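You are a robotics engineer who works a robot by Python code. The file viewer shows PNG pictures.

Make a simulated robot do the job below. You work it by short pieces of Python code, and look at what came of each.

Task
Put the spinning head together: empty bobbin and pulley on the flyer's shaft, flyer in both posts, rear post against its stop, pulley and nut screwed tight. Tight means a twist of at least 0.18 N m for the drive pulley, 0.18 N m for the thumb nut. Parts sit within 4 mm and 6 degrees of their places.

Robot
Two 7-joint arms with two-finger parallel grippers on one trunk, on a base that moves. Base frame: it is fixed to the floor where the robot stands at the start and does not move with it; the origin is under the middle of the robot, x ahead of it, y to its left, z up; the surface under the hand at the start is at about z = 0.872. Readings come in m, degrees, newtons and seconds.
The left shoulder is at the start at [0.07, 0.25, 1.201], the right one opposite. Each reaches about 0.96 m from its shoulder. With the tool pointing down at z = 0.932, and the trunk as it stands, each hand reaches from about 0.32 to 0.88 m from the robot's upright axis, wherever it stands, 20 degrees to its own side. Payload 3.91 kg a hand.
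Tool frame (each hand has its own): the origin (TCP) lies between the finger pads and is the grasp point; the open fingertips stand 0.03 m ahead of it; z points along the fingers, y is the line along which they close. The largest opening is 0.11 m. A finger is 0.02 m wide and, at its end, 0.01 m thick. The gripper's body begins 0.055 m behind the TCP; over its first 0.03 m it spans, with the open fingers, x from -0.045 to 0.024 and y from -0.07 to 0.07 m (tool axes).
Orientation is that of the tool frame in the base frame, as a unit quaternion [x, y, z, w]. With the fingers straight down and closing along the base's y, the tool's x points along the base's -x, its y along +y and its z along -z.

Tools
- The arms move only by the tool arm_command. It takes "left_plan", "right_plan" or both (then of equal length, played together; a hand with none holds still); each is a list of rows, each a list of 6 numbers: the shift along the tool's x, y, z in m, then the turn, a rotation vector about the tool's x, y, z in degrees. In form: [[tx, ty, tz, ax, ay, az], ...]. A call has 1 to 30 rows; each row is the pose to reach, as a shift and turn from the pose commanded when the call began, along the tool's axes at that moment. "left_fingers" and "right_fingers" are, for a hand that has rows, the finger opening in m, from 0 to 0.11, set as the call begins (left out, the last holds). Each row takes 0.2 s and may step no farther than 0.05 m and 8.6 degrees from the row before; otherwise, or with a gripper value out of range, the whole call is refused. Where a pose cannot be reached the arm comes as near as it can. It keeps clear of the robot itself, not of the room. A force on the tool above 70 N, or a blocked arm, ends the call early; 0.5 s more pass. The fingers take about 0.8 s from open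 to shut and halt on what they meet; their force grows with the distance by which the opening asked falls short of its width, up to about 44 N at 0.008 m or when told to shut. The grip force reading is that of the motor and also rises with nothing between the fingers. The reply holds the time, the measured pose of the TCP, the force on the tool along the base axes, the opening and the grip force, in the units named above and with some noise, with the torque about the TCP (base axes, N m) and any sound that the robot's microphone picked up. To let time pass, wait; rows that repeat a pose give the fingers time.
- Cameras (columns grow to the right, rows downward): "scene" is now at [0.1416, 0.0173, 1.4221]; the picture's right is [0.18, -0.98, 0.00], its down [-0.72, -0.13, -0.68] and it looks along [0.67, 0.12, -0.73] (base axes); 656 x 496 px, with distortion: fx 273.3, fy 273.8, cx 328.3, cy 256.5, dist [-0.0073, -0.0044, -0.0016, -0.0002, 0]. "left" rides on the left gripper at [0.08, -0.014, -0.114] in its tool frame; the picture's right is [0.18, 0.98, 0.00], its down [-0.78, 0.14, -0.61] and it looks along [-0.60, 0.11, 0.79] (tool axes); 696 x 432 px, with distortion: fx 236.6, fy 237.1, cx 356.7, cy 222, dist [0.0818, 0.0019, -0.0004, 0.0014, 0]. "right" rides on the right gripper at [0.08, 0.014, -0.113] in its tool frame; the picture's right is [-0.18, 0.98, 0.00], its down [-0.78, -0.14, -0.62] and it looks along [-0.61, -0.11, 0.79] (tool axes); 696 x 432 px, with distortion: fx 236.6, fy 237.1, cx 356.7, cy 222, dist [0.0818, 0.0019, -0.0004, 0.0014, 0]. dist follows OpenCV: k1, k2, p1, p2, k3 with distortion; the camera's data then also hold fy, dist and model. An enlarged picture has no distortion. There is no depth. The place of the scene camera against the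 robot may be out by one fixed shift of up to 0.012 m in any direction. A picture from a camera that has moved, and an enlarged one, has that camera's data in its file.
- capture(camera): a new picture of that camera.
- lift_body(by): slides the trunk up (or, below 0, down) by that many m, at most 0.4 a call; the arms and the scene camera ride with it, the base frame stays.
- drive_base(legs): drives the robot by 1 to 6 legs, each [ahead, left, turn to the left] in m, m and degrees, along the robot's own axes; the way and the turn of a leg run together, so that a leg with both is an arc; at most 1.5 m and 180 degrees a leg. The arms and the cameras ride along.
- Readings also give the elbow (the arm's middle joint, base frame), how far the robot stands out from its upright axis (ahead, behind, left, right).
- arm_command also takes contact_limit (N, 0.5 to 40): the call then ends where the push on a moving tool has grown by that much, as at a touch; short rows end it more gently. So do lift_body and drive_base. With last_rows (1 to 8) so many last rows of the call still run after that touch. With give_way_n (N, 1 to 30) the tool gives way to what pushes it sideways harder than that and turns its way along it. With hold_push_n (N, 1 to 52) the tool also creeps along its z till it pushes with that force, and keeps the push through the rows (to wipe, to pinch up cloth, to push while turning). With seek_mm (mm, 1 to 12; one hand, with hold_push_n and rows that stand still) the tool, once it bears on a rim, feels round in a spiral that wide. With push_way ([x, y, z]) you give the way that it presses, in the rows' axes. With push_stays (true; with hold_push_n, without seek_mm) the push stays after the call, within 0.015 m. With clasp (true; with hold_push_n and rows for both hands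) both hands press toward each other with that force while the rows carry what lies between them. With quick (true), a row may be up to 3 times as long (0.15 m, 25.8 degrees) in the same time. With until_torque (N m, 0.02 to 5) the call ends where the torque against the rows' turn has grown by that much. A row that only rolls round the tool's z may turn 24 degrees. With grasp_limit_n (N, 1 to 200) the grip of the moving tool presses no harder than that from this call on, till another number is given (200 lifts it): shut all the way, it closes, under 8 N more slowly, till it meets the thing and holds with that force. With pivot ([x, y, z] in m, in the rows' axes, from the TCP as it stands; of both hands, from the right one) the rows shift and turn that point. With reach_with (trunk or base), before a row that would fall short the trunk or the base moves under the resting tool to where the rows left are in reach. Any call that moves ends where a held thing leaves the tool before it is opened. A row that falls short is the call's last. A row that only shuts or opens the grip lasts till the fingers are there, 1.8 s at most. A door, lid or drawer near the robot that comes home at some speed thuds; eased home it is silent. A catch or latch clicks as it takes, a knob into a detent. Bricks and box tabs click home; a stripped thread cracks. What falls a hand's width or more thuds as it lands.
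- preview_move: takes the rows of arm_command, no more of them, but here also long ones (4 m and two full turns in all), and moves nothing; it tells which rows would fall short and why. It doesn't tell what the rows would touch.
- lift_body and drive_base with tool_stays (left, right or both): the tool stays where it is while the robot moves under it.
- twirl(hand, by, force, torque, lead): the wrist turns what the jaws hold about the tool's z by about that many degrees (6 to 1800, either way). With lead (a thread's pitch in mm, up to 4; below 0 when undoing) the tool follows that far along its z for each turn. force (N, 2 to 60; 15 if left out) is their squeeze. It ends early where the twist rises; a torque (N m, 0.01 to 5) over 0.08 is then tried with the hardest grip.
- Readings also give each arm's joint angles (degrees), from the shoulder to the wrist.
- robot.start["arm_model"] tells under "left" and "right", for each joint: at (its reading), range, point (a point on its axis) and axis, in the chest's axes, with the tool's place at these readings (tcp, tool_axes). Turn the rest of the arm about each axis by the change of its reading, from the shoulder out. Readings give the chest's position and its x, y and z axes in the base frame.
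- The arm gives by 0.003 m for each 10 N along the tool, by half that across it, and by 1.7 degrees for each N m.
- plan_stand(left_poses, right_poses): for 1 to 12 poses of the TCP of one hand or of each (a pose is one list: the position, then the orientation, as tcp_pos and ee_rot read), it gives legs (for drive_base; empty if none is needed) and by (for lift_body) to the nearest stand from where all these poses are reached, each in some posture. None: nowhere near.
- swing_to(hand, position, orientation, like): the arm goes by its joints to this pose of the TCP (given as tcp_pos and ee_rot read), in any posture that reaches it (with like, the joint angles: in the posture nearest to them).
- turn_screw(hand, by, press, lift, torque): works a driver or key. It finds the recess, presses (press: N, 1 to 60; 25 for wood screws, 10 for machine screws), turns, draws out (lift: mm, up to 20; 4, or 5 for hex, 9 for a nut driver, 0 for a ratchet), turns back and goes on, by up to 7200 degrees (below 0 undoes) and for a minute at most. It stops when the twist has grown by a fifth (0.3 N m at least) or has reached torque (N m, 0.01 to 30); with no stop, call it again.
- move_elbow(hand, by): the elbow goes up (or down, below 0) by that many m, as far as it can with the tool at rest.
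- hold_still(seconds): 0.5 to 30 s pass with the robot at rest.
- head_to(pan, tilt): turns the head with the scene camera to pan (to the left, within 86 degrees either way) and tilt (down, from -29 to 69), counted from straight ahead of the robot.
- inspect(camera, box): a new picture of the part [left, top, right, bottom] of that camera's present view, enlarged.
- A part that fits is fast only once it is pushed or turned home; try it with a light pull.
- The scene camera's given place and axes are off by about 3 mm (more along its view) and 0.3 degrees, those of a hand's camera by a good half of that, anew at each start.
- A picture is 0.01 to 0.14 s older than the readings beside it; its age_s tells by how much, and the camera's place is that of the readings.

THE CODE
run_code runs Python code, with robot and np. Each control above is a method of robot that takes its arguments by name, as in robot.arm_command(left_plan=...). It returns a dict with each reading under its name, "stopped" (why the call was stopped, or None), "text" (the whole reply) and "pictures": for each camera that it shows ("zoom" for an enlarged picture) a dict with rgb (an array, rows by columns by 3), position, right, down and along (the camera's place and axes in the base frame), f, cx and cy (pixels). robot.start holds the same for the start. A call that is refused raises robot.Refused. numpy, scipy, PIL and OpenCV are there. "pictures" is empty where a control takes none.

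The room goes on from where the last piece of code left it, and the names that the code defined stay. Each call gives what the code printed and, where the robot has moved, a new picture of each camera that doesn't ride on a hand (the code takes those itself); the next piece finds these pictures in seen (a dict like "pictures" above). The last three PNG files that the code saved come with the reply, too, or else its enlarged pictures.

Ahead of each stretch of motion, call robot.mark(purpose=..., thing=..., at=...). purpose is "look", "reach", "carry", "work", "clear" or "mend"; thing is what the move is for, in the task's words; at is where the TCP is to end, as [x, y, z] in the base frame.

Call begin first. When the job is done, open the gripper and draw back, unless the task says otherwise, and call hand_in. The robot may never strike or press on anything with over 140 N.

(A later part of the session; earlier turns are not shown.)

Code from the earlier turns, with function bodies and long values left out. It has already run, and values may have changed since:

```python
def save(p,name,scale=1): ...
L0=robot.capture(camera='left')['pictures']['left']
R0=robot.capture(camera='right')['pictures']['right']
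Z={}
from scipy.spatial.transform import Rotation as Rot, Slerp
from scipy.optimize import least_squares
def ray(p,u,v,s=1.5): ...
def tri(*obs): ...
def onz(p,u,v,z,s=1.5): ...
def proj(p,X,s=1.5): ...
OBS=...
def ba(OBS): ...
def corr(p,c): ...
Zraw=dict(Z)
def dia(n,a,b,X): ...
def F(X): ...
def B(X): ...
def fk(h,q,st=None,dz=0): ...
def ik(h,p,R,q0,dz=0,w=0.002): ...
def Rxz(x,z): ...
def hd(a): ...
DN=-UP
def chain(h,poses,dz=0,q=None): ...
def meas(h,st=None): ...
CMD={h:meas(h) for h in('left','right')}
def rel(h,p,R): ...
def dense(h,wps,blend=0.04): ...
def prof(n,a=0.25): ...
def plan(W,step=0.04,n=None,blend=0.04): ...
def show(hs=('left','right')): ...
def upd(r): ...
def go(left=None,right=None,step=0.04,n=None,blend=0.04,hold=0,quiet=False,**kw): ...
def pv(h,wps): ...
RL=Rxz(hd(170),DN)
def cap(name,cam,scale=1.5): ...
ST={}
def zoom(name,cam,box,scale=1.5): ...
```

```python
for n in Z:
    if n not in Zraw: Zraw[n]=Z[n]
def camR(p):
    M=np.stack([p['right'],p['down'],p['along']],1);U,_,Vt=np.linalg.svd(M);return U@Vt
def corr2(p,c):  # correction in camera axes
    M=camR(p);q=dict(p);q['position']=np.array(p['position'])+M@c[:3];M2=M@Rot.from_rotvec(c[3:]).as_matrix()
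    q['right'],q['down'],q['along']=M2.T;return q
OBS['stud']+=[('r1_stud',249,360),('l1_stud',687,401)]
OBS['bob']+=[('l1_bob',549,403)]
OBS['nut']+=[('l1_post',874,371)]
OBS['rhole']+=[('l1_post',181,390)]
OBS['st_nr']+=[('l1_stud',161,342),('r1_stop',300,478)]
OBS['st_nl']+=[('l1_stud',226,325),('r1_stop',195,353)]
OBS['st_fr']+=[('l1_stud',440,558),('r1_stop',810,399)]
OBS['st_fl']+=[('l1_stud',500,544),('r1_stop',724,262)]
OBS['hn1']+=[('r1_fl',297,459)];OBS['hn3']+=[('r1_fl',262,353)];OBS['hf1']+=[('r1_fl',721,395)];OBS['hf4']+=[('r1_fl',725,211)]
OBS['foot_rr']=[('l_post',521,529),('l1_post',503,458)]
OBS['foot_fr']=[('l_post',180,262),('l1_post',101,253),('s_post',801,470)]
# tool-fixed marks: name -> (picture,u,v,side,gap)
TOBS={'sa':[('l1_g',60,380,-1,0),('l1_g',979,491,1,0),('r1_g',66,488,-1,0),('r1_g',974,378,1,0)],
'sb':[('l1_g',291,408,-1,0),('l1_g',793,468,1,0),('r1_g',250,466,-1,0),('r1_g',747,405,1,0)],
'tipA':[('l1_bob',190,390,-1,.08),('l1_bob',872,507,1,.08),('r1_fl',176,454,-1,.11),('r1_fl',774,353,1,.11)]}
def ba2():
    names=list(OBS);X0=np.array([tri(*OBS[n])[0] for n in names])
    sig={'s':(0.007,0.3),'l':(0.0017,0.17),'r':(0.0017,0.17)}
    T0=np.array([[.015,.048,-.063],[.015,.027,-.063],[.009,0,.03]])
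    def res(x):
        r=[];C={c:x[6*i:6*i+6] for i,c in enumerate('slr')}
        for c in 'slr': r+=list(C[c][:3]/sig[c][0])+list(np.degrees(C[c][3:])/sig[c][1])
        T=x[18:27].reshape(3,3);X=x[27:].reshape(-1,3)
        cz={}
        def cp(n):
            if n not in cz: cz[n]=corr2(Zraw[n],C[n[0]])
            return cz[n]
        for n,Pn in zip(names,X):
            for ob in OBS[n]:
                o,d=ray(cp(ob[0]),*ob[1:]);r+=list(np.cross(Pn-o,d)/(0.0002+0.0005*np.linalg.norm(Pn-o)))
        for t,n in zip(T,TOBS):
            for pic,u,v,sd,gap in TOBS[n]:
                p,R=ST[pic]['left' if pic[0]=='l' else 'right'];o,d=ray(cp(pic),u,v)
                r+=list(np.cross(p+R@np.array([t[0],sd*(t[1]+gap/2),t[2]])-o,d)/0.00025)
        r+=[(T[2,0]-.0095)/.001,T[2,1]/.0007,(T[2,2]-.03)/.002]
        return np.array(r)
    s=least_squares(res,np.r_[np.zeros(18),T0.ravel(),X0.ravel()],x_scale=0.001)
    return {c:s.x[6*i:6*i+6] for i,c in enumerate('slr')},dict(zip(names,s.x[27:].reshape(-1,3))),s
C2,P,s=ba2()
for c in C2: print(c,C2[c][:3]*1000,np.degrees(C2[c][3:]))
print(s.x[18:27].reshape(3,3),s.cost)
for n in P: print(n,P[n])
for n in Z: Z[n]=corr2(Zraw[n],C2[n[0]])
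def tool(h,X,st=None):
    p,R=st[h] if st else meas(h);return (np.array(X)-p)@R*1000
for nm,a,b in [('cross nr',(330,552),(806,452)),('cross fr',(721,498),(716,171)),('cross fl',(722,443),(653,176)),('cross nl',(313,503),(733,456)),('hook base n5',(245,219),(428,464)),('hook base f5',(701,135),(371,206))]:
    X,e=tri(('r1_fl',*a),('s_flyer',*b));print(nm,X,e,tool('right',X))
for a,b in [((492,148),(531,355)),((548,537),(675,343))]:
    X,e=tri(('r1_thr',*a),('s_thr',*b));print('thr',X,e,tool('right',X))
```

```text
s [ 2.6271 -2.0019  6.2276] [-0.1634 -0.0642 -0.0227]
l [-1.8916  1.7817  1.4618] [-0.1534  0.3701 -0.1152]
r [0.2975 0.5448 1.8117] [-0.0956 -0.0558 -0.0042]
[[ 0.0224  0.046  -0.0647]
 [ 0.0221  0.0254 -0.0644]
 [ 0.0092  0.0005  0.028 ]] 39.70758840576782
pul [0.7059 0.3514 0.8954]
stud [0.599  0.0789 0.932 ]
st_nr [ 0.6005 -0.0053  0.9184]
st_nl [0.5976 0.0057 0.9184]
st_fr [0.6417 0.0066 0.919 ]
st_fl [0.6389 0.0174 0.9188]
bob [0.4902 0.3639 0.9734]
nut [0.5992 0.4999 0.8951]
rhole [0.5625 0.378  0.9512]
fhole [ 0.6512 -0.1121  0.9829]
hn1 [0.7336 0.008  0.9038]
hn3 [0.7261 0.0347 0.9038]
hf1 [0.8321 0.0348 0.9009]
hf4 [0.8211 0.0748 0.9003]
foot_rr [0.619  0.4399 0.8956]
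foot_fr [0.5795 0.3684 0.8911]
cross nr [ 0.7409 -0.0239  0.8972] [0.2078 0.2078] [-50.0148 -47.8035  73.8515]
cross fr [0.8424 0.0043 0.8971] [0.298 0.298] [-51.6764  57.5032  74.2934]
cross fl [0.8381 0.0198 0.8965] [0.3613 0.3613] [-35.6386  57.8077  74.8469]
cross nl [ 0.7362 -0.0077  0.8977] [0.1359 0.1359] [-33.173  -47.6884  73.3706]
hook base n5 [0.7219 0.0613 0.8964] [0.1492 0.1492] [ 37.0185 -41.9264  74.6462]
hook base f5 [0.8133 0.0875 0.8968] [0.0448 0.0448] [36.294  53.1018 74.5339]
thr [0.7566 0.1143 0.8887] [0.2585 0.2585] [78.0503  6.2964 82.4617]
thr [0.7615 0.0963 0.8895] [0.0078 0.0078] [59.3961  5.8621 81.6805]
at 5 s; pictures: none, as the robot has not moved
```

```python
for n in OBS:
    print(n,[(ob[0],(1000*(lambda o,d:(P[n]-o)-d*((P[n]-o)@d))(*ray(*ob))).round(1)) for ob in OBS[n]])
print(s.fun[-39:].round(1))
def ontool(h,pic,u,v,k,val,raw=False):
    p,R=ST[pic][h];o,d=ray(Zraw[pic] if raw else pic,u,v);o=(o-p)@R;d=d@R
    return 1000*(o+d*(val-o[k])/d[k])
for raw in(0,1):
  for nm,uv,z in [('shaft',(448,46),.082),('shaft',(509,455),.082),('ori',(533,610),.082),('armL',(206,172),.076),('armL',(308,485),.076),('armR',(729,75),.076),('armR',(722,430),.076),('tipL',(176,454),.029),('tipR',(774,353),.029)]:
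    print(nm,ontool('right','r1_fl',*uv,2,z,raw))
```

```text
pul [('l_pul', array([-0.1,  0.1, -0. ])), ('r_pul', array([0. , 0.2, 0.2])), ('s_pul', array([ 0.1, -0.4, -0.2]))]
stud [('l_stud', array([ 0.6, -0.2,  0.5])), ('r_stud', array([ 0.1, -0.4, -0.2])), ('s_stud', array([-0.2, -0.3, -0.2])), ('r1_stud', array([-0.2,  0.2,  0.2])), ('l1_stud', array([-0.1,  0.3, -0.5]))]
st_nr [('l_stud', array([-0.1, -0.4,  0.3])), ('r_stud', array([0.3, 0.1, 0.1])), ('s_stud', array([ 0.2, -0. ,  0.2])), ('l1_stud', array([-0.2,  0.4, -0.7])), ('r1_stop', array([-0.1, -0.1,  0.1]))]
st_nl [('l_stud', array([ 0.2, -0.5,  0.6])), ('r_stud', array([ 0. , -0.3, -0.1])), ('s_stud', array([ 0.2, -0.2,  0.2])), ('l1_stud', array([-0. ,  0.3, -0.5])), ('r1_stop', array([-0.2,  0.3, -0. ]))]
st_fr [('l_stud', array([ 0.2, -0.3,  0.4])), ('r_stud', array([ 0.3, -0.2,  0.1])), ('s_stud', array([-0. ,  0.2, -0.1])), ('l1_stud', array([-0.2,  0.2, -0.5])), ('r1_stop', array([-0.1,  0.1,  0. ]))]
st_fl [('l_stud', array([ 0.4, -0.2,  0.4])), ('r_stud', array([ 0.2, -0.1,  0.1])), ('s_stud', array([-0.2, -0.1, -0.2])), ('l1_stud', array([-0.1,  0.3, -0.5])), ('r1_stop', array([-0.2,  0. ,  0.1]))]
bob [('l_bob', array([0.1, 0.2, 0.1])), ('s_post', array([-0.1, -0. , -0.1])), ('l1_bob', array([-0. , -0.1, -0. ]))]
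nut [('l_post', array([ 0.4, -0.1,  0.2])), ('s_post', array([0.2, 0.2, 0.3])), ('l1_post', array([-0.3, -0. , -0.3]))]
rhole [('l_post', array([0.1, 0.1, 0.1])), ('s_post', array([-0.1,  0.1, -0. ])), ('l1_post', array([-0.1, -0.1, -0. ]))]
fhole [('r_fpost', array([-0.1, -0.2, -0. ])), ('s_fpost', array([0.1, 0.4, 0.1]))]
hn1 [('r_flyer', array([-0.8,  0.8, -0.4])), ('s_flyer', array([-0. ,  0.2, -0.1])), ('r1_fl', array([ 0.4, -0.4,  0.2]))]
hn3 [('r_flyer', array([-0.7,  0.8, -0.3])), ('s_flyer', array([ 0.1, -0. ,  0.1])), ('r1_fl', array([ 0.3, -0.3,  0.1]))]
hf1 [('r_flyer', array([ 0.2, -0. ,  0.1])), ('s_flyer', array([-0.1, -0.1, -0.1])), ('r1_fl', array([-0.,  0., -0.]))]
hf4 [('r_flyer', array([ 0.3, -0.2,  0.2])), ('s_flyer', array([-0. , -0.1, -0.1])), ('r1_fl', array([-0.1,  0.1, -0.1]))]
foot_rr [('l_post', array([-0.,  0.,  0.])), ('l1_post', array([ 0., -0., -0.]))]
foot_fr [('l_post', array([0.5, 0.1, 0.3])), ('l1_post', array([-0.4, -0.1, -0.2])), ('s_post', array([-0.1,  0.2,  0.1]))]
[ 0.5  0.4  0.2 -0.5  0.4 -0.2 -0.8  0.5 -0.1 -0.1 -0.4  0.3  0.3  0.3  0.1 -0.5  0.6 -0.2 -0.9  0.4 -0.2 -0.1 -0.2  0.1 -0.1 -0.1 -0.   0.1 -1.  -0.2 -0.3
  0.   0.1  1.1  0.5  0.3 -0.3  0.7 -1. ]
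shaft [59.3885  5.9924 82.    ]
shaft [-33.2201   4.428   82.    ]
ori [-87.0554   3.7807  82.    ]
armL [ 47.1457 -47.1439  76.    ]
armL [-29.2977 -48.232   76.    ]
armR [45.5738 58.8483 76.    ]
armR [-32.2054  57.9458  76.    ]
tipL [  8.5794 -56.0062  29.    ]
tipR [ 9.0163 55.745  29.    ]
shaft [61.1452  6.1842 82.    ]
shaft [-31.8734   4.6677  82.    ]
ori [-85.8854   4.0502  82.    ]
armL [ 48.8064 -47.2217  76.    ]
armL [-27.9596 -48.2363  76.    ]
armR [47.2659 59.3362 76.    ]
armR [-30.8826  58.4424  76.    ]
tipL [  9.8834 -56.2489  29.    ]
tipR [10.3285 56.2423 29.    ]
at 5 s; pictures: none, as the robot has not moved
```

```python
def zoom(name,cam,box,scale=1.5):
    r=robot.inspect(camera=cam,box=box);p=r['pictures']['zoom']
    Zraw[name]=p;Z[name]=corr2(p,C2[cam[0]]);ST[name]={h:meas(h) for h in('left','right')}
    save(p,name+'.png',scale);return p
def cap(name,cam,scale=1.5):
    p=robot.capture(camera=cam)['pictures'][cam]
    Zraw[name]=p;Z[name]=corr2(p,C2[cam[0]]);ST[name]={h:meas(h) for h in('left','right')}
    save(p,name+'.png',scale);return p
p,R=meas('right')
xa=R@np.array([1,np.tan(np.radians(.8)),0]);Rg=Rxz(xa,DN)
gc=p+R@np.array([0,.0051,.082]);print(gc,np.degrees(np.arctan2(xa[1],xa[0])))
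go(right=[([gc[0],gc[1],0.935],Rg)],n=5)
zoom('r2_fl','right',[205,25,525,224]);zoom('s2_fl','scene',[325,185,400,242])
```

```text
[0.7775 0.0391 0.8892] 105.6205714070528
t 6.1 stopped: None chest [0.0042, 0.0019, 1.2016]
right [0.7773 0.0386 0.9371] err mm [-0.2 -0.5  2.1] deg [-0.02  0.16 -0.02] F [0.2, 0.0, -0.1] T [-0.04, 0.01, 0.0] gap 0.11 0.1 q [85.2, -11.4, -94.8, 22.4, -88.2, 84.1, -71.6]
["right joints allow a turn about the tool's z of: [240.0, -100.0]"]
at 6 s; pictures: scene, r2_fl.png, s2_fl.png
```

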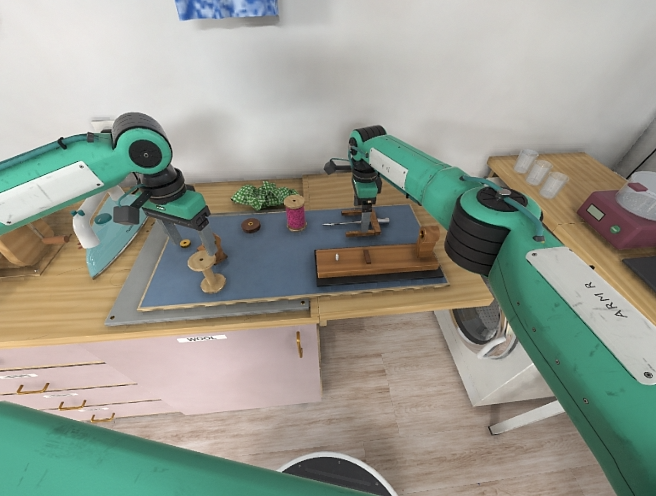

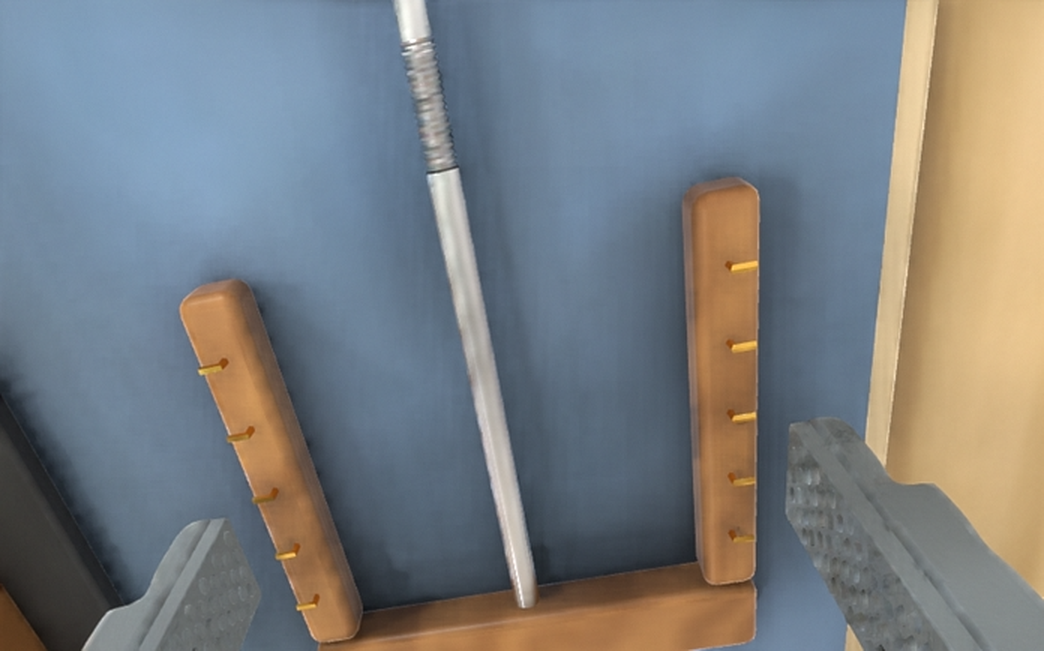

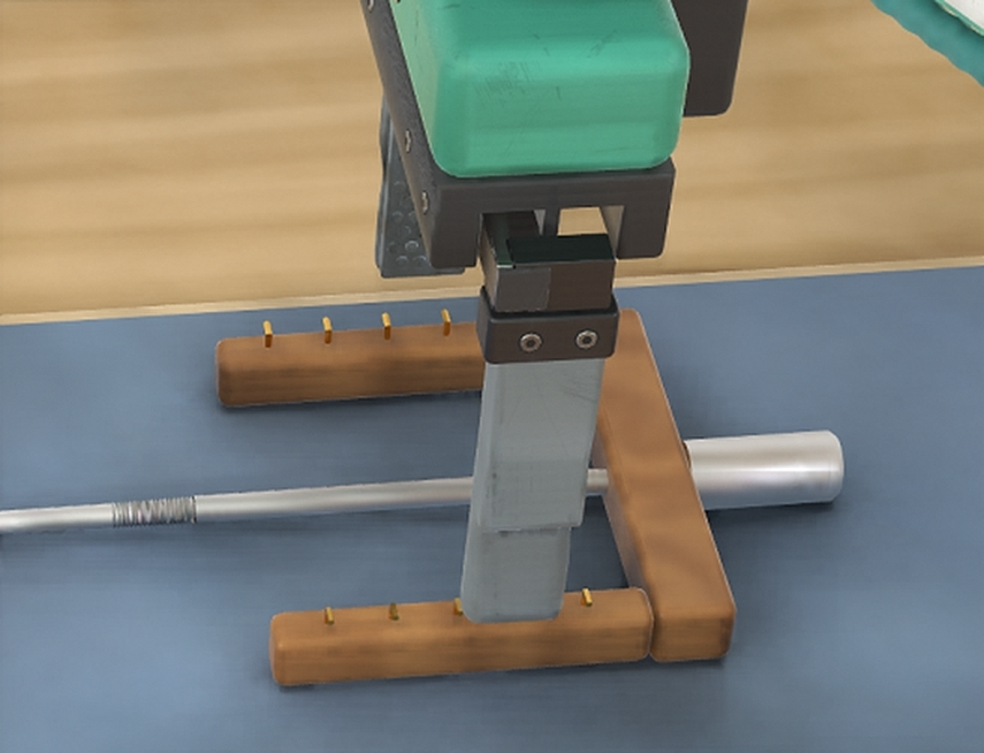

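```python
for a,b in [((245,219),(224,362)),((701,135),(729,264)),((314,452),(316,598)),((702,392),(732,535)),((448,46),(443,171))]:
    X,e=tri(('r1_fl',*a),('r2_fl',*b));print(X,e,tool('right',X))
print(tri(('r2_fl',443,171),('s2_fl',196,509)),tri(('r2_fl',729,264),('s2_fl',269,346)),tri(('r2_fl',224,362),('s2_fl',329,621)))
print('cam in tool',tool('right',Zraw['r2_fl']['position']),tool('right',Zraw['r1_fl']['position'],ST['r1_fl']))
for nm,uv,z in [('shaft',(416,38),.047),('shaft',(443,171),.047),('shaft',(525,597),.047),('armL',(180,310),.041),('armL',(309,630),.041),('armR',(760,195),.041),('armR',(757,570),.041),('tipL',(227,519),.029),('tipR',(790,425),.029)]:
    print(nm,ontool('right','r2_fl',*uv,2,z))
print('finger tip from scene',ontool('right','s2_fl',512,621,1,-.060),ontool('right','s2_fl',385,277,1,.055))
print('arm bottom',ontool('right','s2_fl',450,672,1,-.052),ontool('right','s2_fl',690,658,1,-.052),ontool('right','s2_fl',300,401,1,.042))
```

```text
[0.7214 0.0601 0.893 ] [0.381 0.381] [ 35.7586 -47.9205  44.2188]
[0.8113 0.0887 0.9047] [0.1272 0.1272] [39.0769 46.2793 32.2654]
[0.7358 0.0027 0.8899] [0.3484 0.3484] [-23.4675 -49.525   47.3661]
[0.8287 0.0337 0.8978] [0.0536 0.0536] [-18.5809  48.2766  39.1689]
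[0.7619 0.0956 0.8861] [0.4967 0.4967] [59.009   0.6201 50.9971]
(array([0.7623, 0.096 , 0.8889]), array([0.3868, 0.3868])) (array([0.8136, 0.0872, 0.8967]), array([0.2037, 0.2037])) (array([0.7226, 0.0612, 0.8962]), array([0.1672, 0.1672]))
cam in tool [  80.2855   14.6077 -112.5106] [  80.2907   12.8434 -115.1969]
shaft [77.7557  1.0139 47.    ]
shaft [59.0449  1.1509 47.    ]
shaft [-32.2844   0.7536  47.    ]
armL [ 46.7702 -50.7301  41.    ]
armL [-28.3594 -51.3918  41.    ]
armR [46.7196 53.5382 41.    ]
armR [-30.1114  54.3037  41.    ]
tipL [  9.823  -53.2793  29.    ]
tipR [ 9.8795 56.6351 29.    ]
finger tip from scene [  0.0476 -60.      31.7063] [ 9.8197 55.     27.449 ]
arm bottom [ 10.1657 -52.      53.0638] [-42.8086 -52.      53.1982] [30.1827 42.     52.1659]
at 6 s; pictures: none, as the robot has not moved
```

```python
r=robot.capture(camera='right');print(r.keys(),r['text'])
MT={}
for h,p in(('left',L0),('right',R0)):
    t,R=meas(h,robot.start);MT[h]=(R.T@(p['position']-t),R.T@camR(p));print(MT[h])
def posefrom(p,h):
    R=camR(p)@MT[h][1].T;return p['position']-R@MT[h][0],R
def now(h,n=1):
    ps=[posefrom(robot.capture(camera=h)['pictures'][h],h) for _ in range(n)]
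    return np.mean([p[0] for p in ps],0),Rot.from_matrix([p[1] for p in ps]).mean().as_matrix()
for h in('left','right'):
    for i in range(3):
        p,R=now(h);print(h,p,(p-CMD[h][0])*1000,np.degrees(Rot.from_matrix(R@CMD[h][1].T).as_rotvec()))
for n in ST:
    if n[0] in 'lr':
        h='left' if n[0]=='l' else 'right';ST[n][h]=posefrom(Zraw[n],h);print(n,ST[n][h][0])
C2,P,s=ba2()
for c in C2: print(c,C2[c][:3]*1000,np.degrees(C2[c][3:]))
print(s.x[18:27].reshape(3,3),s.cost)
for n in P: print(n,P[n])
for n in Z: Z[n]=corr2(Zraw[n],C2[n[0]])
for nm,uv,z in [('shaft',(416,38),.047),('shaft',(443,171),.047),('shaft',(525,597),.047),('armL',(180,310),.041),('armL',(309,630),.041),('armR',(760,195),.041),('armR',(757,570),.041),('tipL',(227,519),.029),('tipR',(790,425),.029)]:
    print(nm,ontool('right','r2_fl',*uv,2,z))
```

```text
dict_keys(['stopped', 'text', 'taken', 'pictures']) taken
(array([ 0.0815, -0.0143, -0.1133]), array([[ 0.1774, -0.7773, -0.6037],
       [ 0.9841,  0.1411,  0.1076],
       [ 0.0015, -0.6132,  0.7899]]))
(array([ 0.0789,  0.0157, -0.1145]), array([[-0.1787, -0.7751, -0.6061],
       [ 0.9839, -0.1405, -0.1105],
       [ 0.0005, -0.6161,  0.7877]]))
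left [0.4884 0.3623 1.0417] [ 2.1765  1.1137 -1.276 ] [ 0.0853 -0.1598  0.0346]
left [0.4884 0.3623 1.0417] [ 2.1765  1.1137 -1.276 ] [ 0.0853 -0.1598  0.0346]
left [0.4884 0.3623 1.0417] [ 2.1765  1.1137 -1.276 ] [ 0.0853 -0.1598  0.0346]
right [0.7758 0.0396 0.9351] [-1.6825  0.5634  0.1239] [-0.0107  0.1651 -0.0656]
right [0.7758 0.0396 0.9351] [-1.6825  0.5634  0.1239] [-0.0107  0.1651 -0.0656]
right [0.7758 0.0396 0.9351] [-1.6825  0.5634  0.1239] [-0.0107  0.1651 -0.0656]
r1_fl [0.7693 0.0383 0.9717]
r1_thr [0.7693 0.0383 0.9717]
r1_stud [0.7693 0.0383 0.9717]
l1_bob [0.488  0.3625 1.0426]
l1_post [0.488  0.3625 1.0426]
l1_stud [0.488  0.3625 1.0426]
l1_g [0.488  0.3625 1.0426]
r1_g [0.7693 0.0383 0.9717]
r1_stop [0.7693 0.0383 0.9717]
r2_fl [0.7758 0.0396 0.9351]
s [5.4892 0.3705 7.0814] [ 0.018  -0.3536  0.2902]
l [-0.0766  3.2957  2.5097] [-0.0577  0.0812  0.1868]
r [-3.471   0.8023  0.7635] [0.0632 0.396  0.0822]
[[ 0.0222  0.0459 -0.0651]
 [ 0.0225  0.025  -0.0654]
 [ 0.0083  0.001   0.0293]] 52.94073206660407
pul [0.7019 0.3503 0.9008]
stud [0.5977 0.0794 0.9327]
st_nr [ 0.599  -0.0049  0.9186]
st_nl [0.5962 0.0062 0.9187]
st_fr [0.64   0.0071 0.9195]
st_fl [0.6373 0.0179 0.9194]
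bob [0.4915 0.3649 0.9735]
nut [0.5974 0.4973 0.9007]
rhole [0.5629 0.3784 0.9525]
fhole [ 0.6519 -0.1125  0.9799]
hn1 [0.7316 0.0088 0.9046]
hn3 [0.724  0.0354 0.9049]
hf1 [0.83   0.0357 0.902 ]
hf4 [0.8186 0.0757 0.9019]
foot_rr [0.6197 0.4395 0.8969]
foot_fr [0.5794 0.3687 0.8932]
shaft [77.6325 -0.5736 47.    ]
shaft [58.5888 -0.3488 47.    ]
shaft [-34.2895  -0.336   47.    ]
armL [ 45.9204 -53.0162  41.    ]
armL [-30.3323 -53.3118  41.    ]
armR [46.1669 53.1108 41.    ]
armR [-32.2162  54.2125  41.    ]
tipL [  8.301  -55.5914  29.    ]
tipR [ 8.4361 56.417  29.    ]
at 6 s; pictures: none, as the robot has not moved
```

```python
import time
LOG=[]
for i in range(4):
    r=upd(robot.hold_still(seconds=0.5))
    pl=robot.capture(camera='left')['pictures']['left'];pr=robot.capture(camera='right')['pictures']['right'];ps=robot.capture(camera='scene')['pictures']['scene']
    LOG.append((dict(r),pl,pr))
    print(r['time'],r['left_tcp_pos'],r['left_ee_rot'],pl['position'],r['right_tcp_pos'],r['right_ee_rot'],pr['position'],pr['along'],ps['position'],r['chest position'],r['right_joint angles'],r['robot x, y, heading'])
```

```text
6.6 [0.4878, 0.3623, 1.0418] [0.087, 0.996, -0.003, -0.001] [0.4056 0.3627 1.155 ] [0.7774, 0.0385, 0.9371] [0.605, 0.797, -0.001, -0.001] [0.77   0.1198 1.0496] [ 0.0543 -0.6136 -0.7877] [0.1423 0.0188 1.4223] [0.0042, 0.0018, 1.2016] [85.2, -11.4, -94.8, 22.4, -88.2, 84.1, -71.6] [-0.0005, 0.0026, 0.0]
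7.1 [0.4877, 0.3623, 1.0418] [0.087, 0.996, -0.003, -0.001] [0.4056 0.3627 1.155 ] [0.7774, 0.0384, 0.9371] [0.605, 0.797, -0.001, -0.001] [0.7701 0.1198 1.0496] [ 0.0542 -0.6136 -0.7877] [0.1423 0.0188 1.4223] [0.0042, 0.0018, 1.2016] [85.2, -11.4, -94.8, 22.4, -88.2, 84.1, -71.6] [-0.0005, 0.0026, 0.0]
7.6 [0.4877, 0.3624, 1.0418] [0.087, 0.996, -0.003, -0.001] [0.4056 0.3628 1.155 ] [0.7774, 0.0384, 0.9371] [0.605, 0.797, -0.001, -0.001] [0.7701 0.1197 1.0496] [ 0.0542 -0.6136 -0.7877] [0.1423 0.0188 1.4223] [0.0042, 0.0018, 1.2016] [85.2, -11.4, -94.8, 22.4, -88.2, 84.1, -71.6] [-0.0005, 0.0026, 0.0]
8.1 [0.4877, 0.3624, 1.0418] [0.087, 0.996, -0.003, -0.001] [0.4056 0.3628 1.155 ] [0.7774, 0.0384, 0.9371] [0.605, 0.797, -0.001, -0.001] [0.7701 0.1197 1.0496] [ 0.0542 -0.6136 -0.7877] [0.1423 0.0187 1.4223] [0.0042, 0.0018, 1.2016] [85.2, -11.4, -94.8, 22.4, -88.2, 84.1, -71.6] [-0.0005, 0.0026, 0.0]
at 8 s; pictures: scene
```

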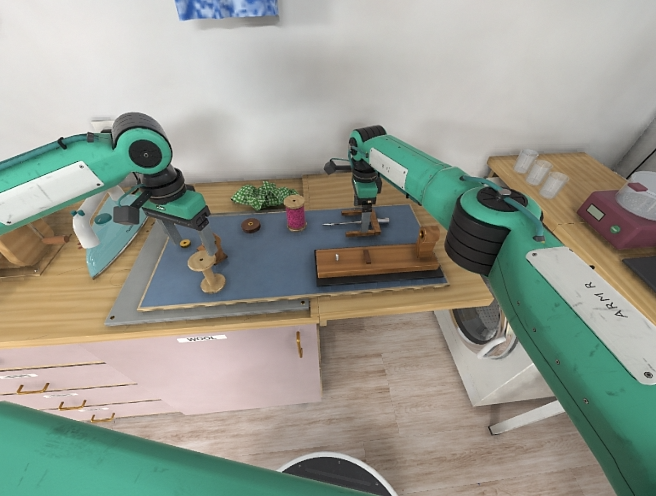

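```python
smp={'left':[MT['left']],'right':[MT['right']]}
def addsmp(h,p,t,R): smp[h].append((R.T@(p['position']-t),R.T@camR(p)))
addsmp('left',LOG[0][1],*meas('left',LOG[0][0]));addsmp('right',LOG[0][2],*meas('right',LOG[0][0]))
addsmp('left',Zraw['l1_g'],*CMD['left'])
addsmp('right',Zraw['r1_g'],*ST['l1_g']['right'])
for h in smp:
    print(h,np.array([s_[0] for s_ in smp[h]])*1000)
    Rm=Rot.from_matrix([s_[1] for s_ in smp[h]]).mean()
    print([np.degrees((Rot.from_matrix(s_[1])*Rm.inv()).as_rotvec()).round(2) for s_ in smp[h]])
    MT[h]=(np.array([.08,-.014,-.114]) if h=='left' else np.array([.08,.014,-.113]),Rm.as_matrix())
HN={'l':'left','r':'right'}
CT={'l':np.zeros(6),'r':np.zeros(6)}
def tcam(n,c=None):
    q=dict(Zraw[n]);t,M=MT[HN[n[0]]];q['position']=t;q['right'],q['down'],q['along']=M.T
    return corr2(q,CT[n[0]] if c is None else c)
TOBS['tipB']=[('l1_post',483,300,1,.08),('r1_fl',209,528,-1,.11),('r1_fl',770,445,1,.11),('l1_bob',188,530,-1,.08)]
def calib():
    T0=np.array([[.022,.046,-.065],[.022,.025,-.065],[.009,0,.03],[-.009,0,.03]])
    def res(x):
        r=[];Cc={'l':x[:6],'r':x[6:12]};T=x[12:].reshape(-1,3)
        for c in 'lr': r+=list(Cc[c][:3]/.0017)+list(np.degrees(Cc[c][3:])/.17)
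        for t,n in zip(T,TOBS):
            for pic,u,v,sd,gap in TOBS[n]:
                o,d=ray(tcam(pic,Cc[pic[0]]),u,v);r+=list(np.cross(np.array([t[0],sd*(t[1]+gap/2),t[2]])-o,d)/(0.0001 if n[0]=='s' else .0003))
        r+=[(T[2,0]+T[3,0])/.0003,(T[2,0]-.0095)/.001,(T[2,1]-.0004)/.0005,(T[3,1]-.0002)/.0005,(T[2,2]-.0295)/.0006,(T[3,2]-.0295)/.0006,(T[0,0]-T[1,0])/.0001,(T[0,2]-T[1,2])/.0001]
        return np.array(r)
    s=least_squares(res,np.r_[np.zeros(12),T0.ravel()],x_scale=.001);CT['l']=s.x[:6];CT['r']=s.x[6:12]
    for c in CT: print(c,CT[c][:3]*1000,np.degrees(CT[c][3:]))
    print(s.x[12:].reshape(-1,3)*1000,s.cost)
calib()
def ont(pic,u,v,k,val):
    o,d=ray(tcam(pic),u,v);return 1000*(o+d*(val/1000-o[k])/d[k])
for nm,uv,z in [('shaft',(416,38),47),('shaft',(443,171),47),('shaft',(525,597),47),('armL',(180,310),41),('armL',(309,630),41),('armR',(760,195),41),('armR',(757,570),41),('tipL',(227,519),29.5),('tipR',(790,425),29.5)]:
    print(nm,ont('r2_fl',*uv,2,z))
print('bob',ont('l1_bob',549,403,2,68.5),ont('l1_bob',356,390,2,69.5),ont('l1_bob',744,385,2,69.5))
```

```text
left [[  81.5     -14.3    -113.3   ]
 [  81.1908  -14.5534 -112.9933]
 [  80.367   -12.883  -112.6048]]
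[array([0.07, 0.12, 0.01]), array([-0.04, -0.03, -0.02]), array([-0.02, -0.09,  0.01])]
right [[  78.9291   15.6709 -114.4739]
 [  80.3393   14.4151 -112.51  ]
 [  80.2907   12.8434 -115.1969]]
[array([ 0.01, -0.04,  0.01]), array([-0.01, -0.04,  0.03]), array([-0.  ,  0.08, -0.03])]
l [-0.1196  0.58    2.3561] [ 0.0725  0.1569 -0.0789]
r [-1.2585  0.9568  0.6404] [-0.1199  0.0781  0.0353]
[[ 23.3194  45.5298 -64.5038]
 [ 23.3257  24.9804 -64.4959]
 [  9.2687   0.7318  29.4968]
 [ -9.2147   0.6609  29.3268]] 14.99042494867957
shaft [78.0557 -0.8173 47.    ]
shaft [59.1513 -0.6472 47.    ]
shaft [-33.1442  -0.894   47.    ]
armL [ 46.674  -53.0345  41.    ]
armL [-29.2228 -53.5832  41.    ]
armR [46.7505 52.3385 41.    ]
armR [-30.9892  53.252   41.    ]
tipL [  9.0498 -55.8741  29.5   ]
tipR [ 9.1693 55.7056 29.5   ]
bob [-1.7079  3.4714 68.5   ] [ -5.2421 -24.6014  69.5   ] [ 5.7304 31.0505 69.5   ]
at 8 s; pictures: none, as the robot has not moved
```

```python
def tl(h,d=(0,0,0),rv=(0,0,0),piv=(0,0,0)):
    p,R=CMD[h];Rr=Rot.from_rotvec(np.radians(rv)).as_matrix();pv_=np.array(piv)/1000
    return (p+R@(np.array(d)/1000+pv_-Rr@pv_),R@Rr)
CMD['left']=(np.array([.4872,.3620,1.0422]),CMD['left'][1])
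go(right=[tl('right',(0,-.4,22.5))],left=[tl('left',(-1.7,3.5,25)),tl('left',(-1.7,3.5,50))],n=8,contact_limit=5)
zoom('r3_fl','right',[195,35,535,246]);zoom('s3_fl','scene',[325,185,400,242]);zoom('l3_bob','left',[240,110,480,259])
```

```text
t 10.2 stopped: stopped in row 6 (right hand): the force on the tool changed by as much as was asked; the commanded pose now lies on the row's line, as far along as the tool got chest [0.004, 0.0018, 1.2016]
left [0.4869 0.3646 1.0137] err mm [0. 0. 0.] deg [0. 0. 0.] F [0.1, 0.1, -0.2] T [-0.02, -0.01, 0.0] gap 0.0801 0.0 q [75.5, 70.5, -72.1, 118.7, 87.8, -95.7, 37.3]
right [0.7776 0.0395 0.9234] err mm [0. 0. 0.] deg [0. 0. 0.] F [0.1, 0.7, -0.5] T [-0.04, 0.01, -0.01] gap 0.11 0.1 q [84.3, -12.0, -95.1, 21.0, -88.4, 83.3, -72.4]
["left joints allow a turn about the tool's z of: [210.0, -130.0]", "right joints allow a turn about the tool's z of: [240.0, -100.0]", "stopped in row 6 (right hand): the force on the tool changed by as much as was asked; the commanded pose now lies on the row's line, as far along as the tool got"]
at 10 s; pictures: scene, r3_fl.png, s3_fl.png, l3_bob.png
```

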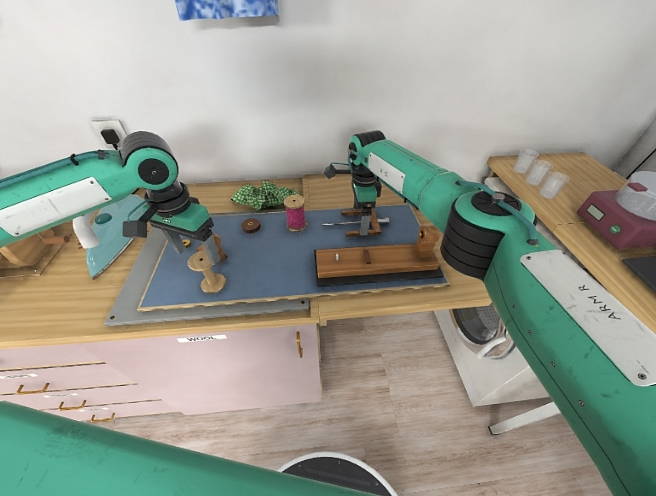

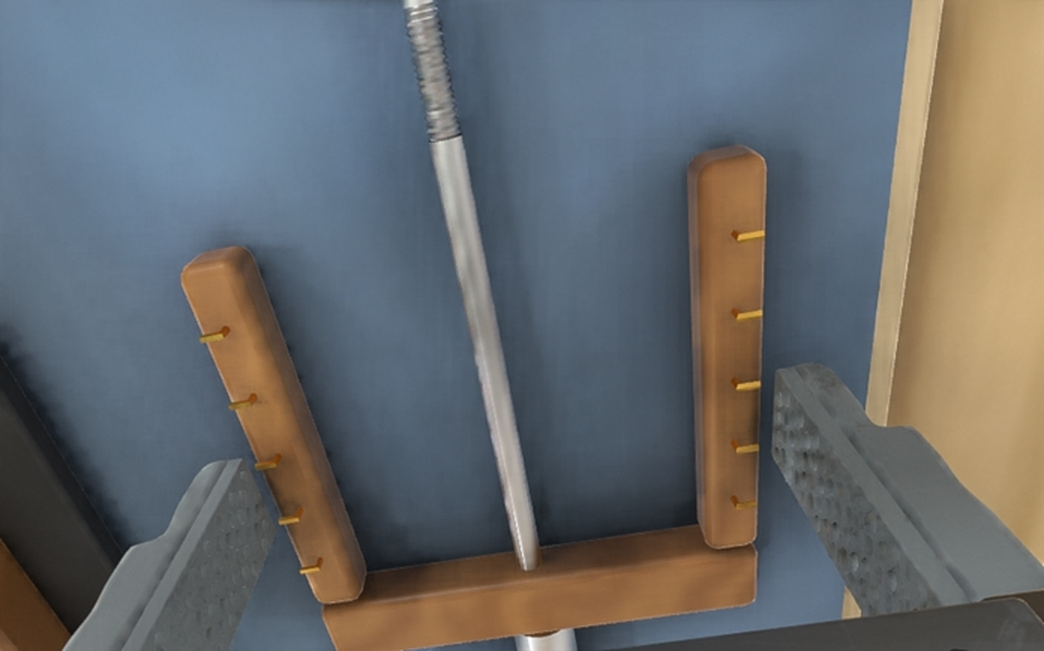

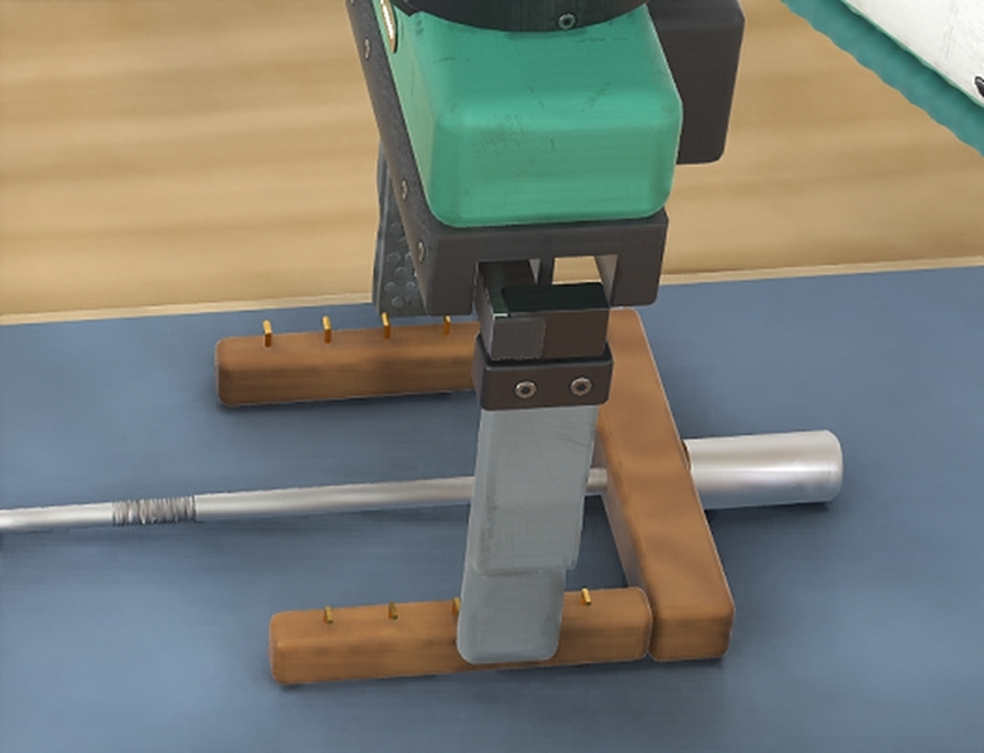

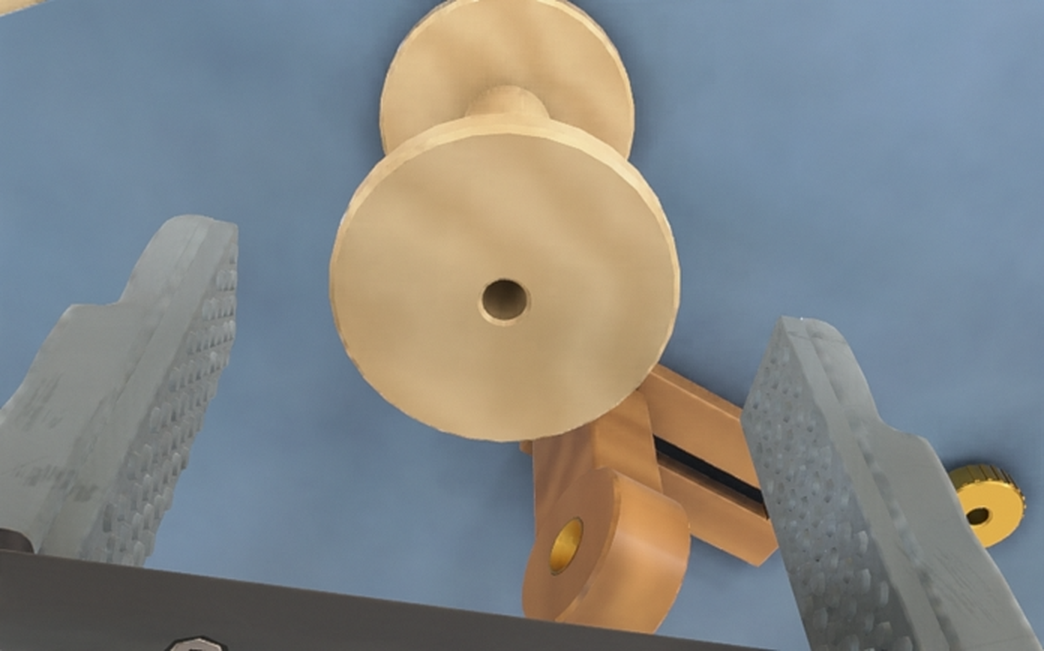

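```python
for nm,uv,z in [('shaft',(446,139),35),('shaft',(528,560),35),('armL',(181,277),29),('armL',(313,590),29),('armR',(767,163),29),('armR',(757,535),29),('tipL',(244,459),29.5),('tipLb',(274,530),29.5),('tipR',(775,371),29.5),('tipRb',(772,455),29.5)]:
    print(nm,ont('r3_fl',*uv,2,z))
print('bob',ont('l3_bob',505,302,2,40),ont('l3_bob',330,285,2,41),ont('l3_bob',681,285,2,41))
print(now('right')[0],now('left')[0])
zoom('r3_a','right',[250,165,320,225]);zoom('r3_b','right',[405,140,475,200])
```

```text
shaft [59.467  -0.2381 35.    ]
shaft [-32.7501  -0.5009  35.    ]
armL [ 47.3094 -52.2888  29.    ]
armL [-27.9079 -52.8769  29.    ]
armR [47.2089 52.4839 29.    ]
armR [-30.516   53.0066  29.    ]
tipL [  9.1757 -55.72    29.5   ]
tipLb [ -9.6116 -56.059   29.5   ]
tipR [ 9.1451 55.5309 29.5   ]
tipRb [-10.086   55.7104  29.5   ]
bob [-1.2854  0.1516 40.    ] [ -3.8761 -27.9991  41.    ] [ 6.2917 27.5658 41.    ]
[0.7783 0.0392 0.9263] [0.4866 0.3656 1.0125]
at 10 s; pictures: r3_a.png, r3_b.png
```

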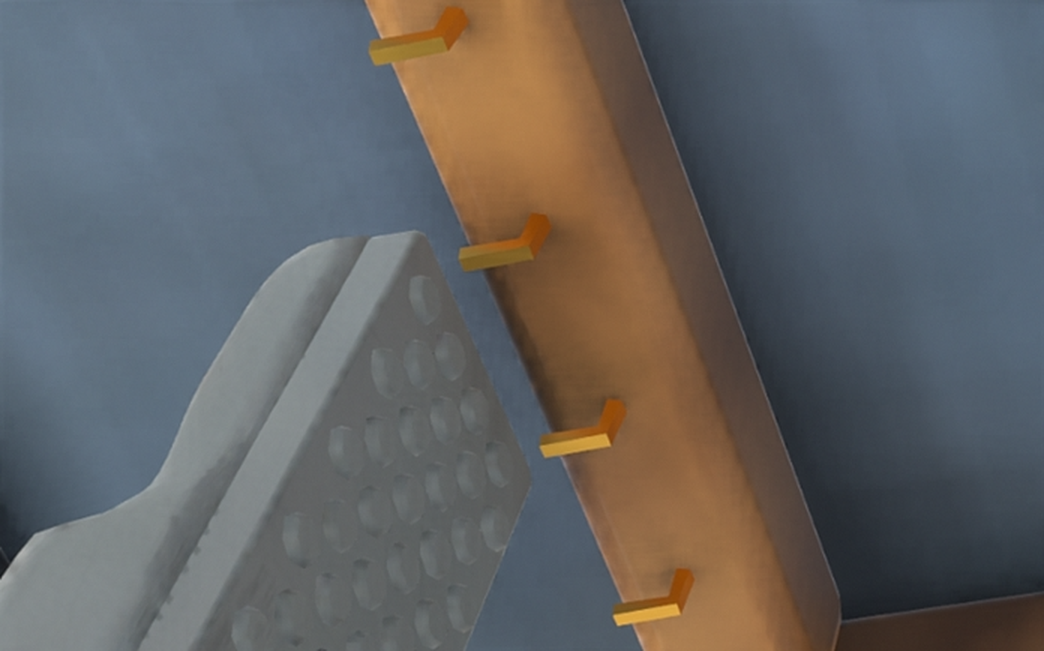

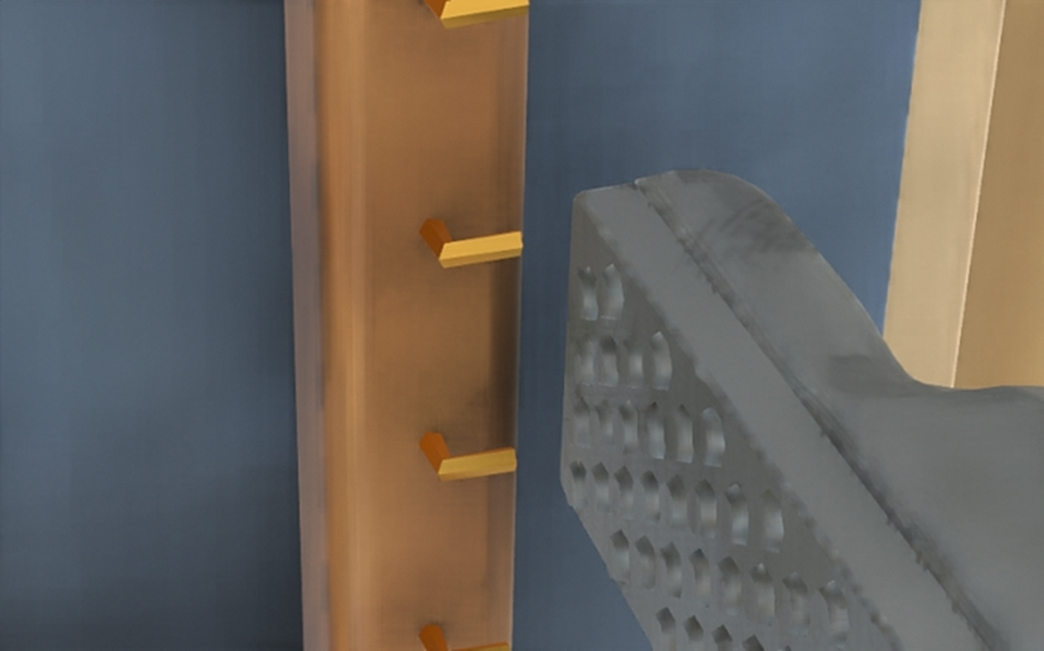

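```python
zoom('s3_a','scene',[337,196,373,223]);zoom('s3_b','scene',[342,218,384,250])
a=Z['s2_fl']['rgb'].astype(int);b=Z['s3_fl']['rgb'].astype(int)
save(np.clip(128+3*(a-b),0,255).astype(np.uint8),'diff.png',1.5)
```

```text
at 10 s; pictures: s3_a.png, s3_b.png, diff.png
```

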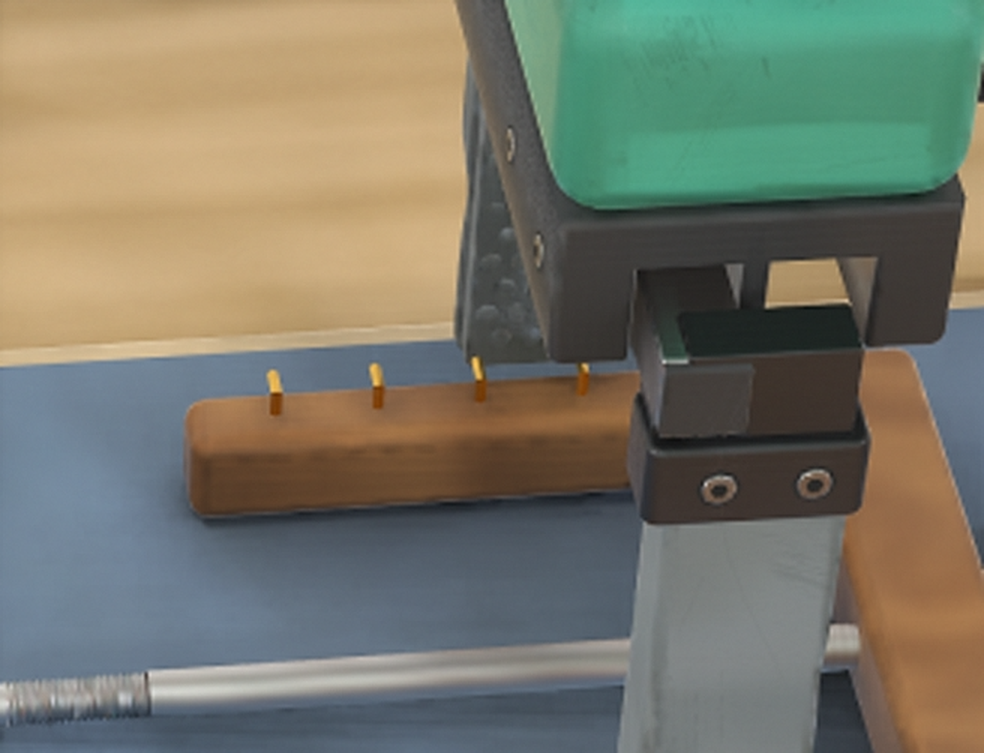

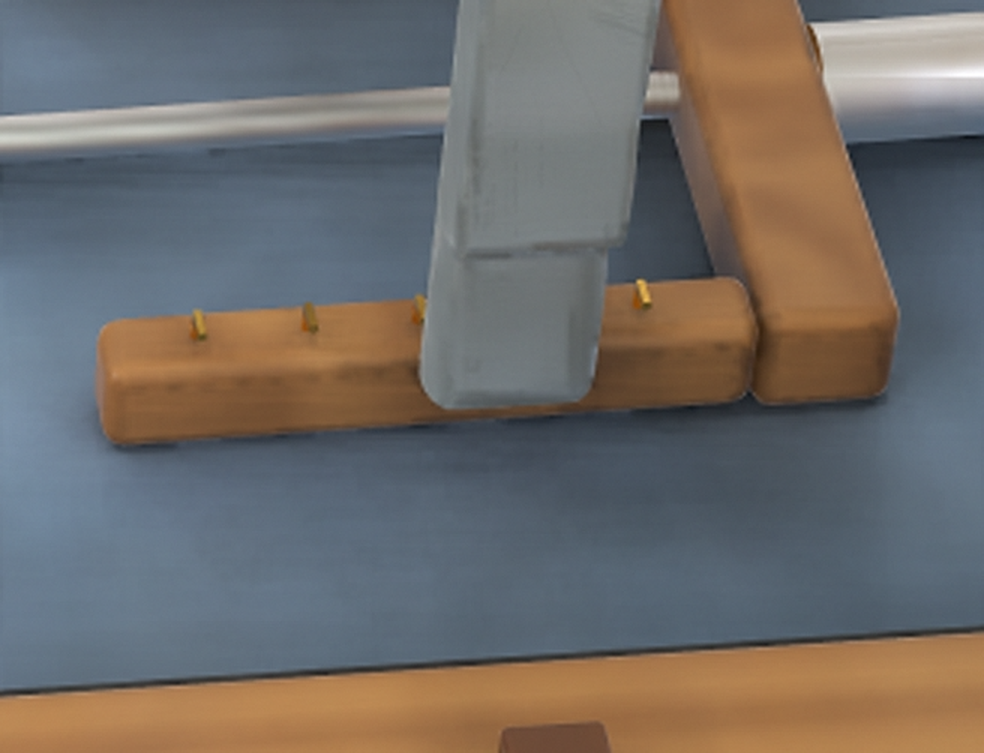

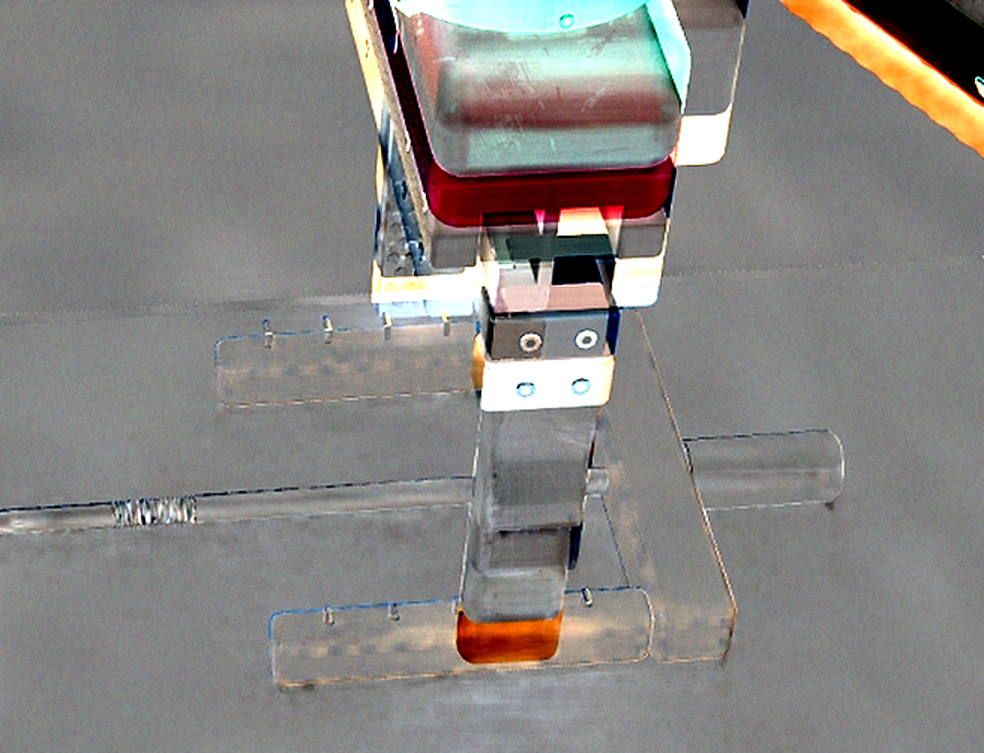

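```python
def totool(p,pose):
    t,R=pose;q=dict(p);q['position']=R.T@(p['position']-t)
    for k in('right','down','along'): q[k]=R.T@p[k]
    return q
pose=meas('right')
known=[((23.3,-45.5,-64.5),('s3_a',538,249)),((23.3,-25,-64.5),('s3_a',510,145)),((9.3,55.7,29.5),('s3_a',471,363))]
shared=[(('r3_b',431,225),('s3_a',480,400)),(('r3_b',519,243),('s3_a',476,358)),(('r3_fl',736,233),('s3_a',276,413)),(('r3_a',456,14),('s3_b',309,331)),(('r3_a',373,52),('s3_b',314,328)),(('r3_a',616,614),('s3_b',646,305)),(('r3_fl',446,138),('s3_a',149,692)),(('r3_fl',756,601),('s3_a',909,351))]
def res(c):
    r=list(c[:3]/.004)+list(np.degrees(c[3:])/.25)
    for X,(n,u,v) in known:
        o,d=ray(corr2(totool(Z[n],pose),c),u,v);r+=list(np.cross(np.array(X)/1000-o,d)/.0003)
    for a,b in shared:
        X,e=tri((tcam(a[0]),*a[1:]),(corr2(totool(Z[b[0]],pose),c),*b[1:]));r.append(e[0]/.15)
    return np.array(r)
s=least_squares(res,np.zeros(6),x_scale=.001);c=s.x;print(c[:3]*1000,np.degrees(c[3:]),s.cost)
for a,b in shared:
    X,e=tri((tcam(a[0]),*a[1:]),(corr2(totool(Z[b[0]],pose),c),*b[1:]));print(a,X*1000,e)
```

```text
[-1.6882  1.6156  2.2135] [-0.0437  0.1879 -0.2603] 3.1704635592839376
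('r3_b', 431, 225) [ 8.9712 47.4717 29.1526] [0.0335 0.0335]
('r3_b', 519, 243) [ 9.1497 51.3184 24.9481] [0.117 0.117]
('r3_fl', 736, 233) [36.7809 47.6222 29.5564] [0.0504 0.0504]
('r3_a', 456, 14) [ 22.495  -48.2443  29.8779] [0.0093 0.0093]
('r3_a', 373, 52) [ 22.7375 -52.1618  25.8259] [0.0165 0.0165]
('r3_a', 616, 614) [-19.018  -52.0625  25.3597] [0.0789 0.0789]
('r3_fl', 446, 138) [59.4649 -0.3338 36.5204] [0.0506 0.0506]
('r3_fl', 756, 601) [-51.2352  53.4614  29.5172] [0.0327 0.0327]
at 10 s; pictures: none, as the robot has not moved
```

```python
CMD['right']=(np.array([.7777,.0391,.9245]),Rg)
CMD['left']=(np.array([.4872,.3651,1.0131]),RL)
go(right=[tl('right',(0,0,2))],left=[tl('left',(-1.3,0.1,21.5))],n=4,hold=3)
zoom('r4_fl','right',[195,35,535,246]);zoom('l4_bob','left',[240,90,480,279])
```

```text
t 12.5 stopped: None chest [0.0042, 0.0018, 1.2016]
left [0.4881 0.3648 0.9906] err mm [-0.4 -0.2 -1. ] deg [-0.33  0.14  0.02] F [-0.1, 0.1, 0.6] T [0.05, -0.02, 0.01] gap 0.0801 0.1 q [73.3, 70.3, -73.0, 118.3, 85.7, -93.5, 37.0]
right [0.7768 0.0393 0.9237] err mm [-0.9  0.2  1.2] deg [-0.02  0.16 -0.02] F [-0.3, -0.4, -0.4] T [-0.01, 0.0, -0.01] gap 0.11 0.0 q [84.2, -11.4, -95.1, 22.2, -88.5, 83.2, -71.7]
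["left joints allow a turn about the tool's z of: [200.0, -130.0]", "right joints allow a turn about the tool's z of: [240.0, -100.0]"]
at 12 s; pictures: scene, r4_fl.png, l4_bob.png
```

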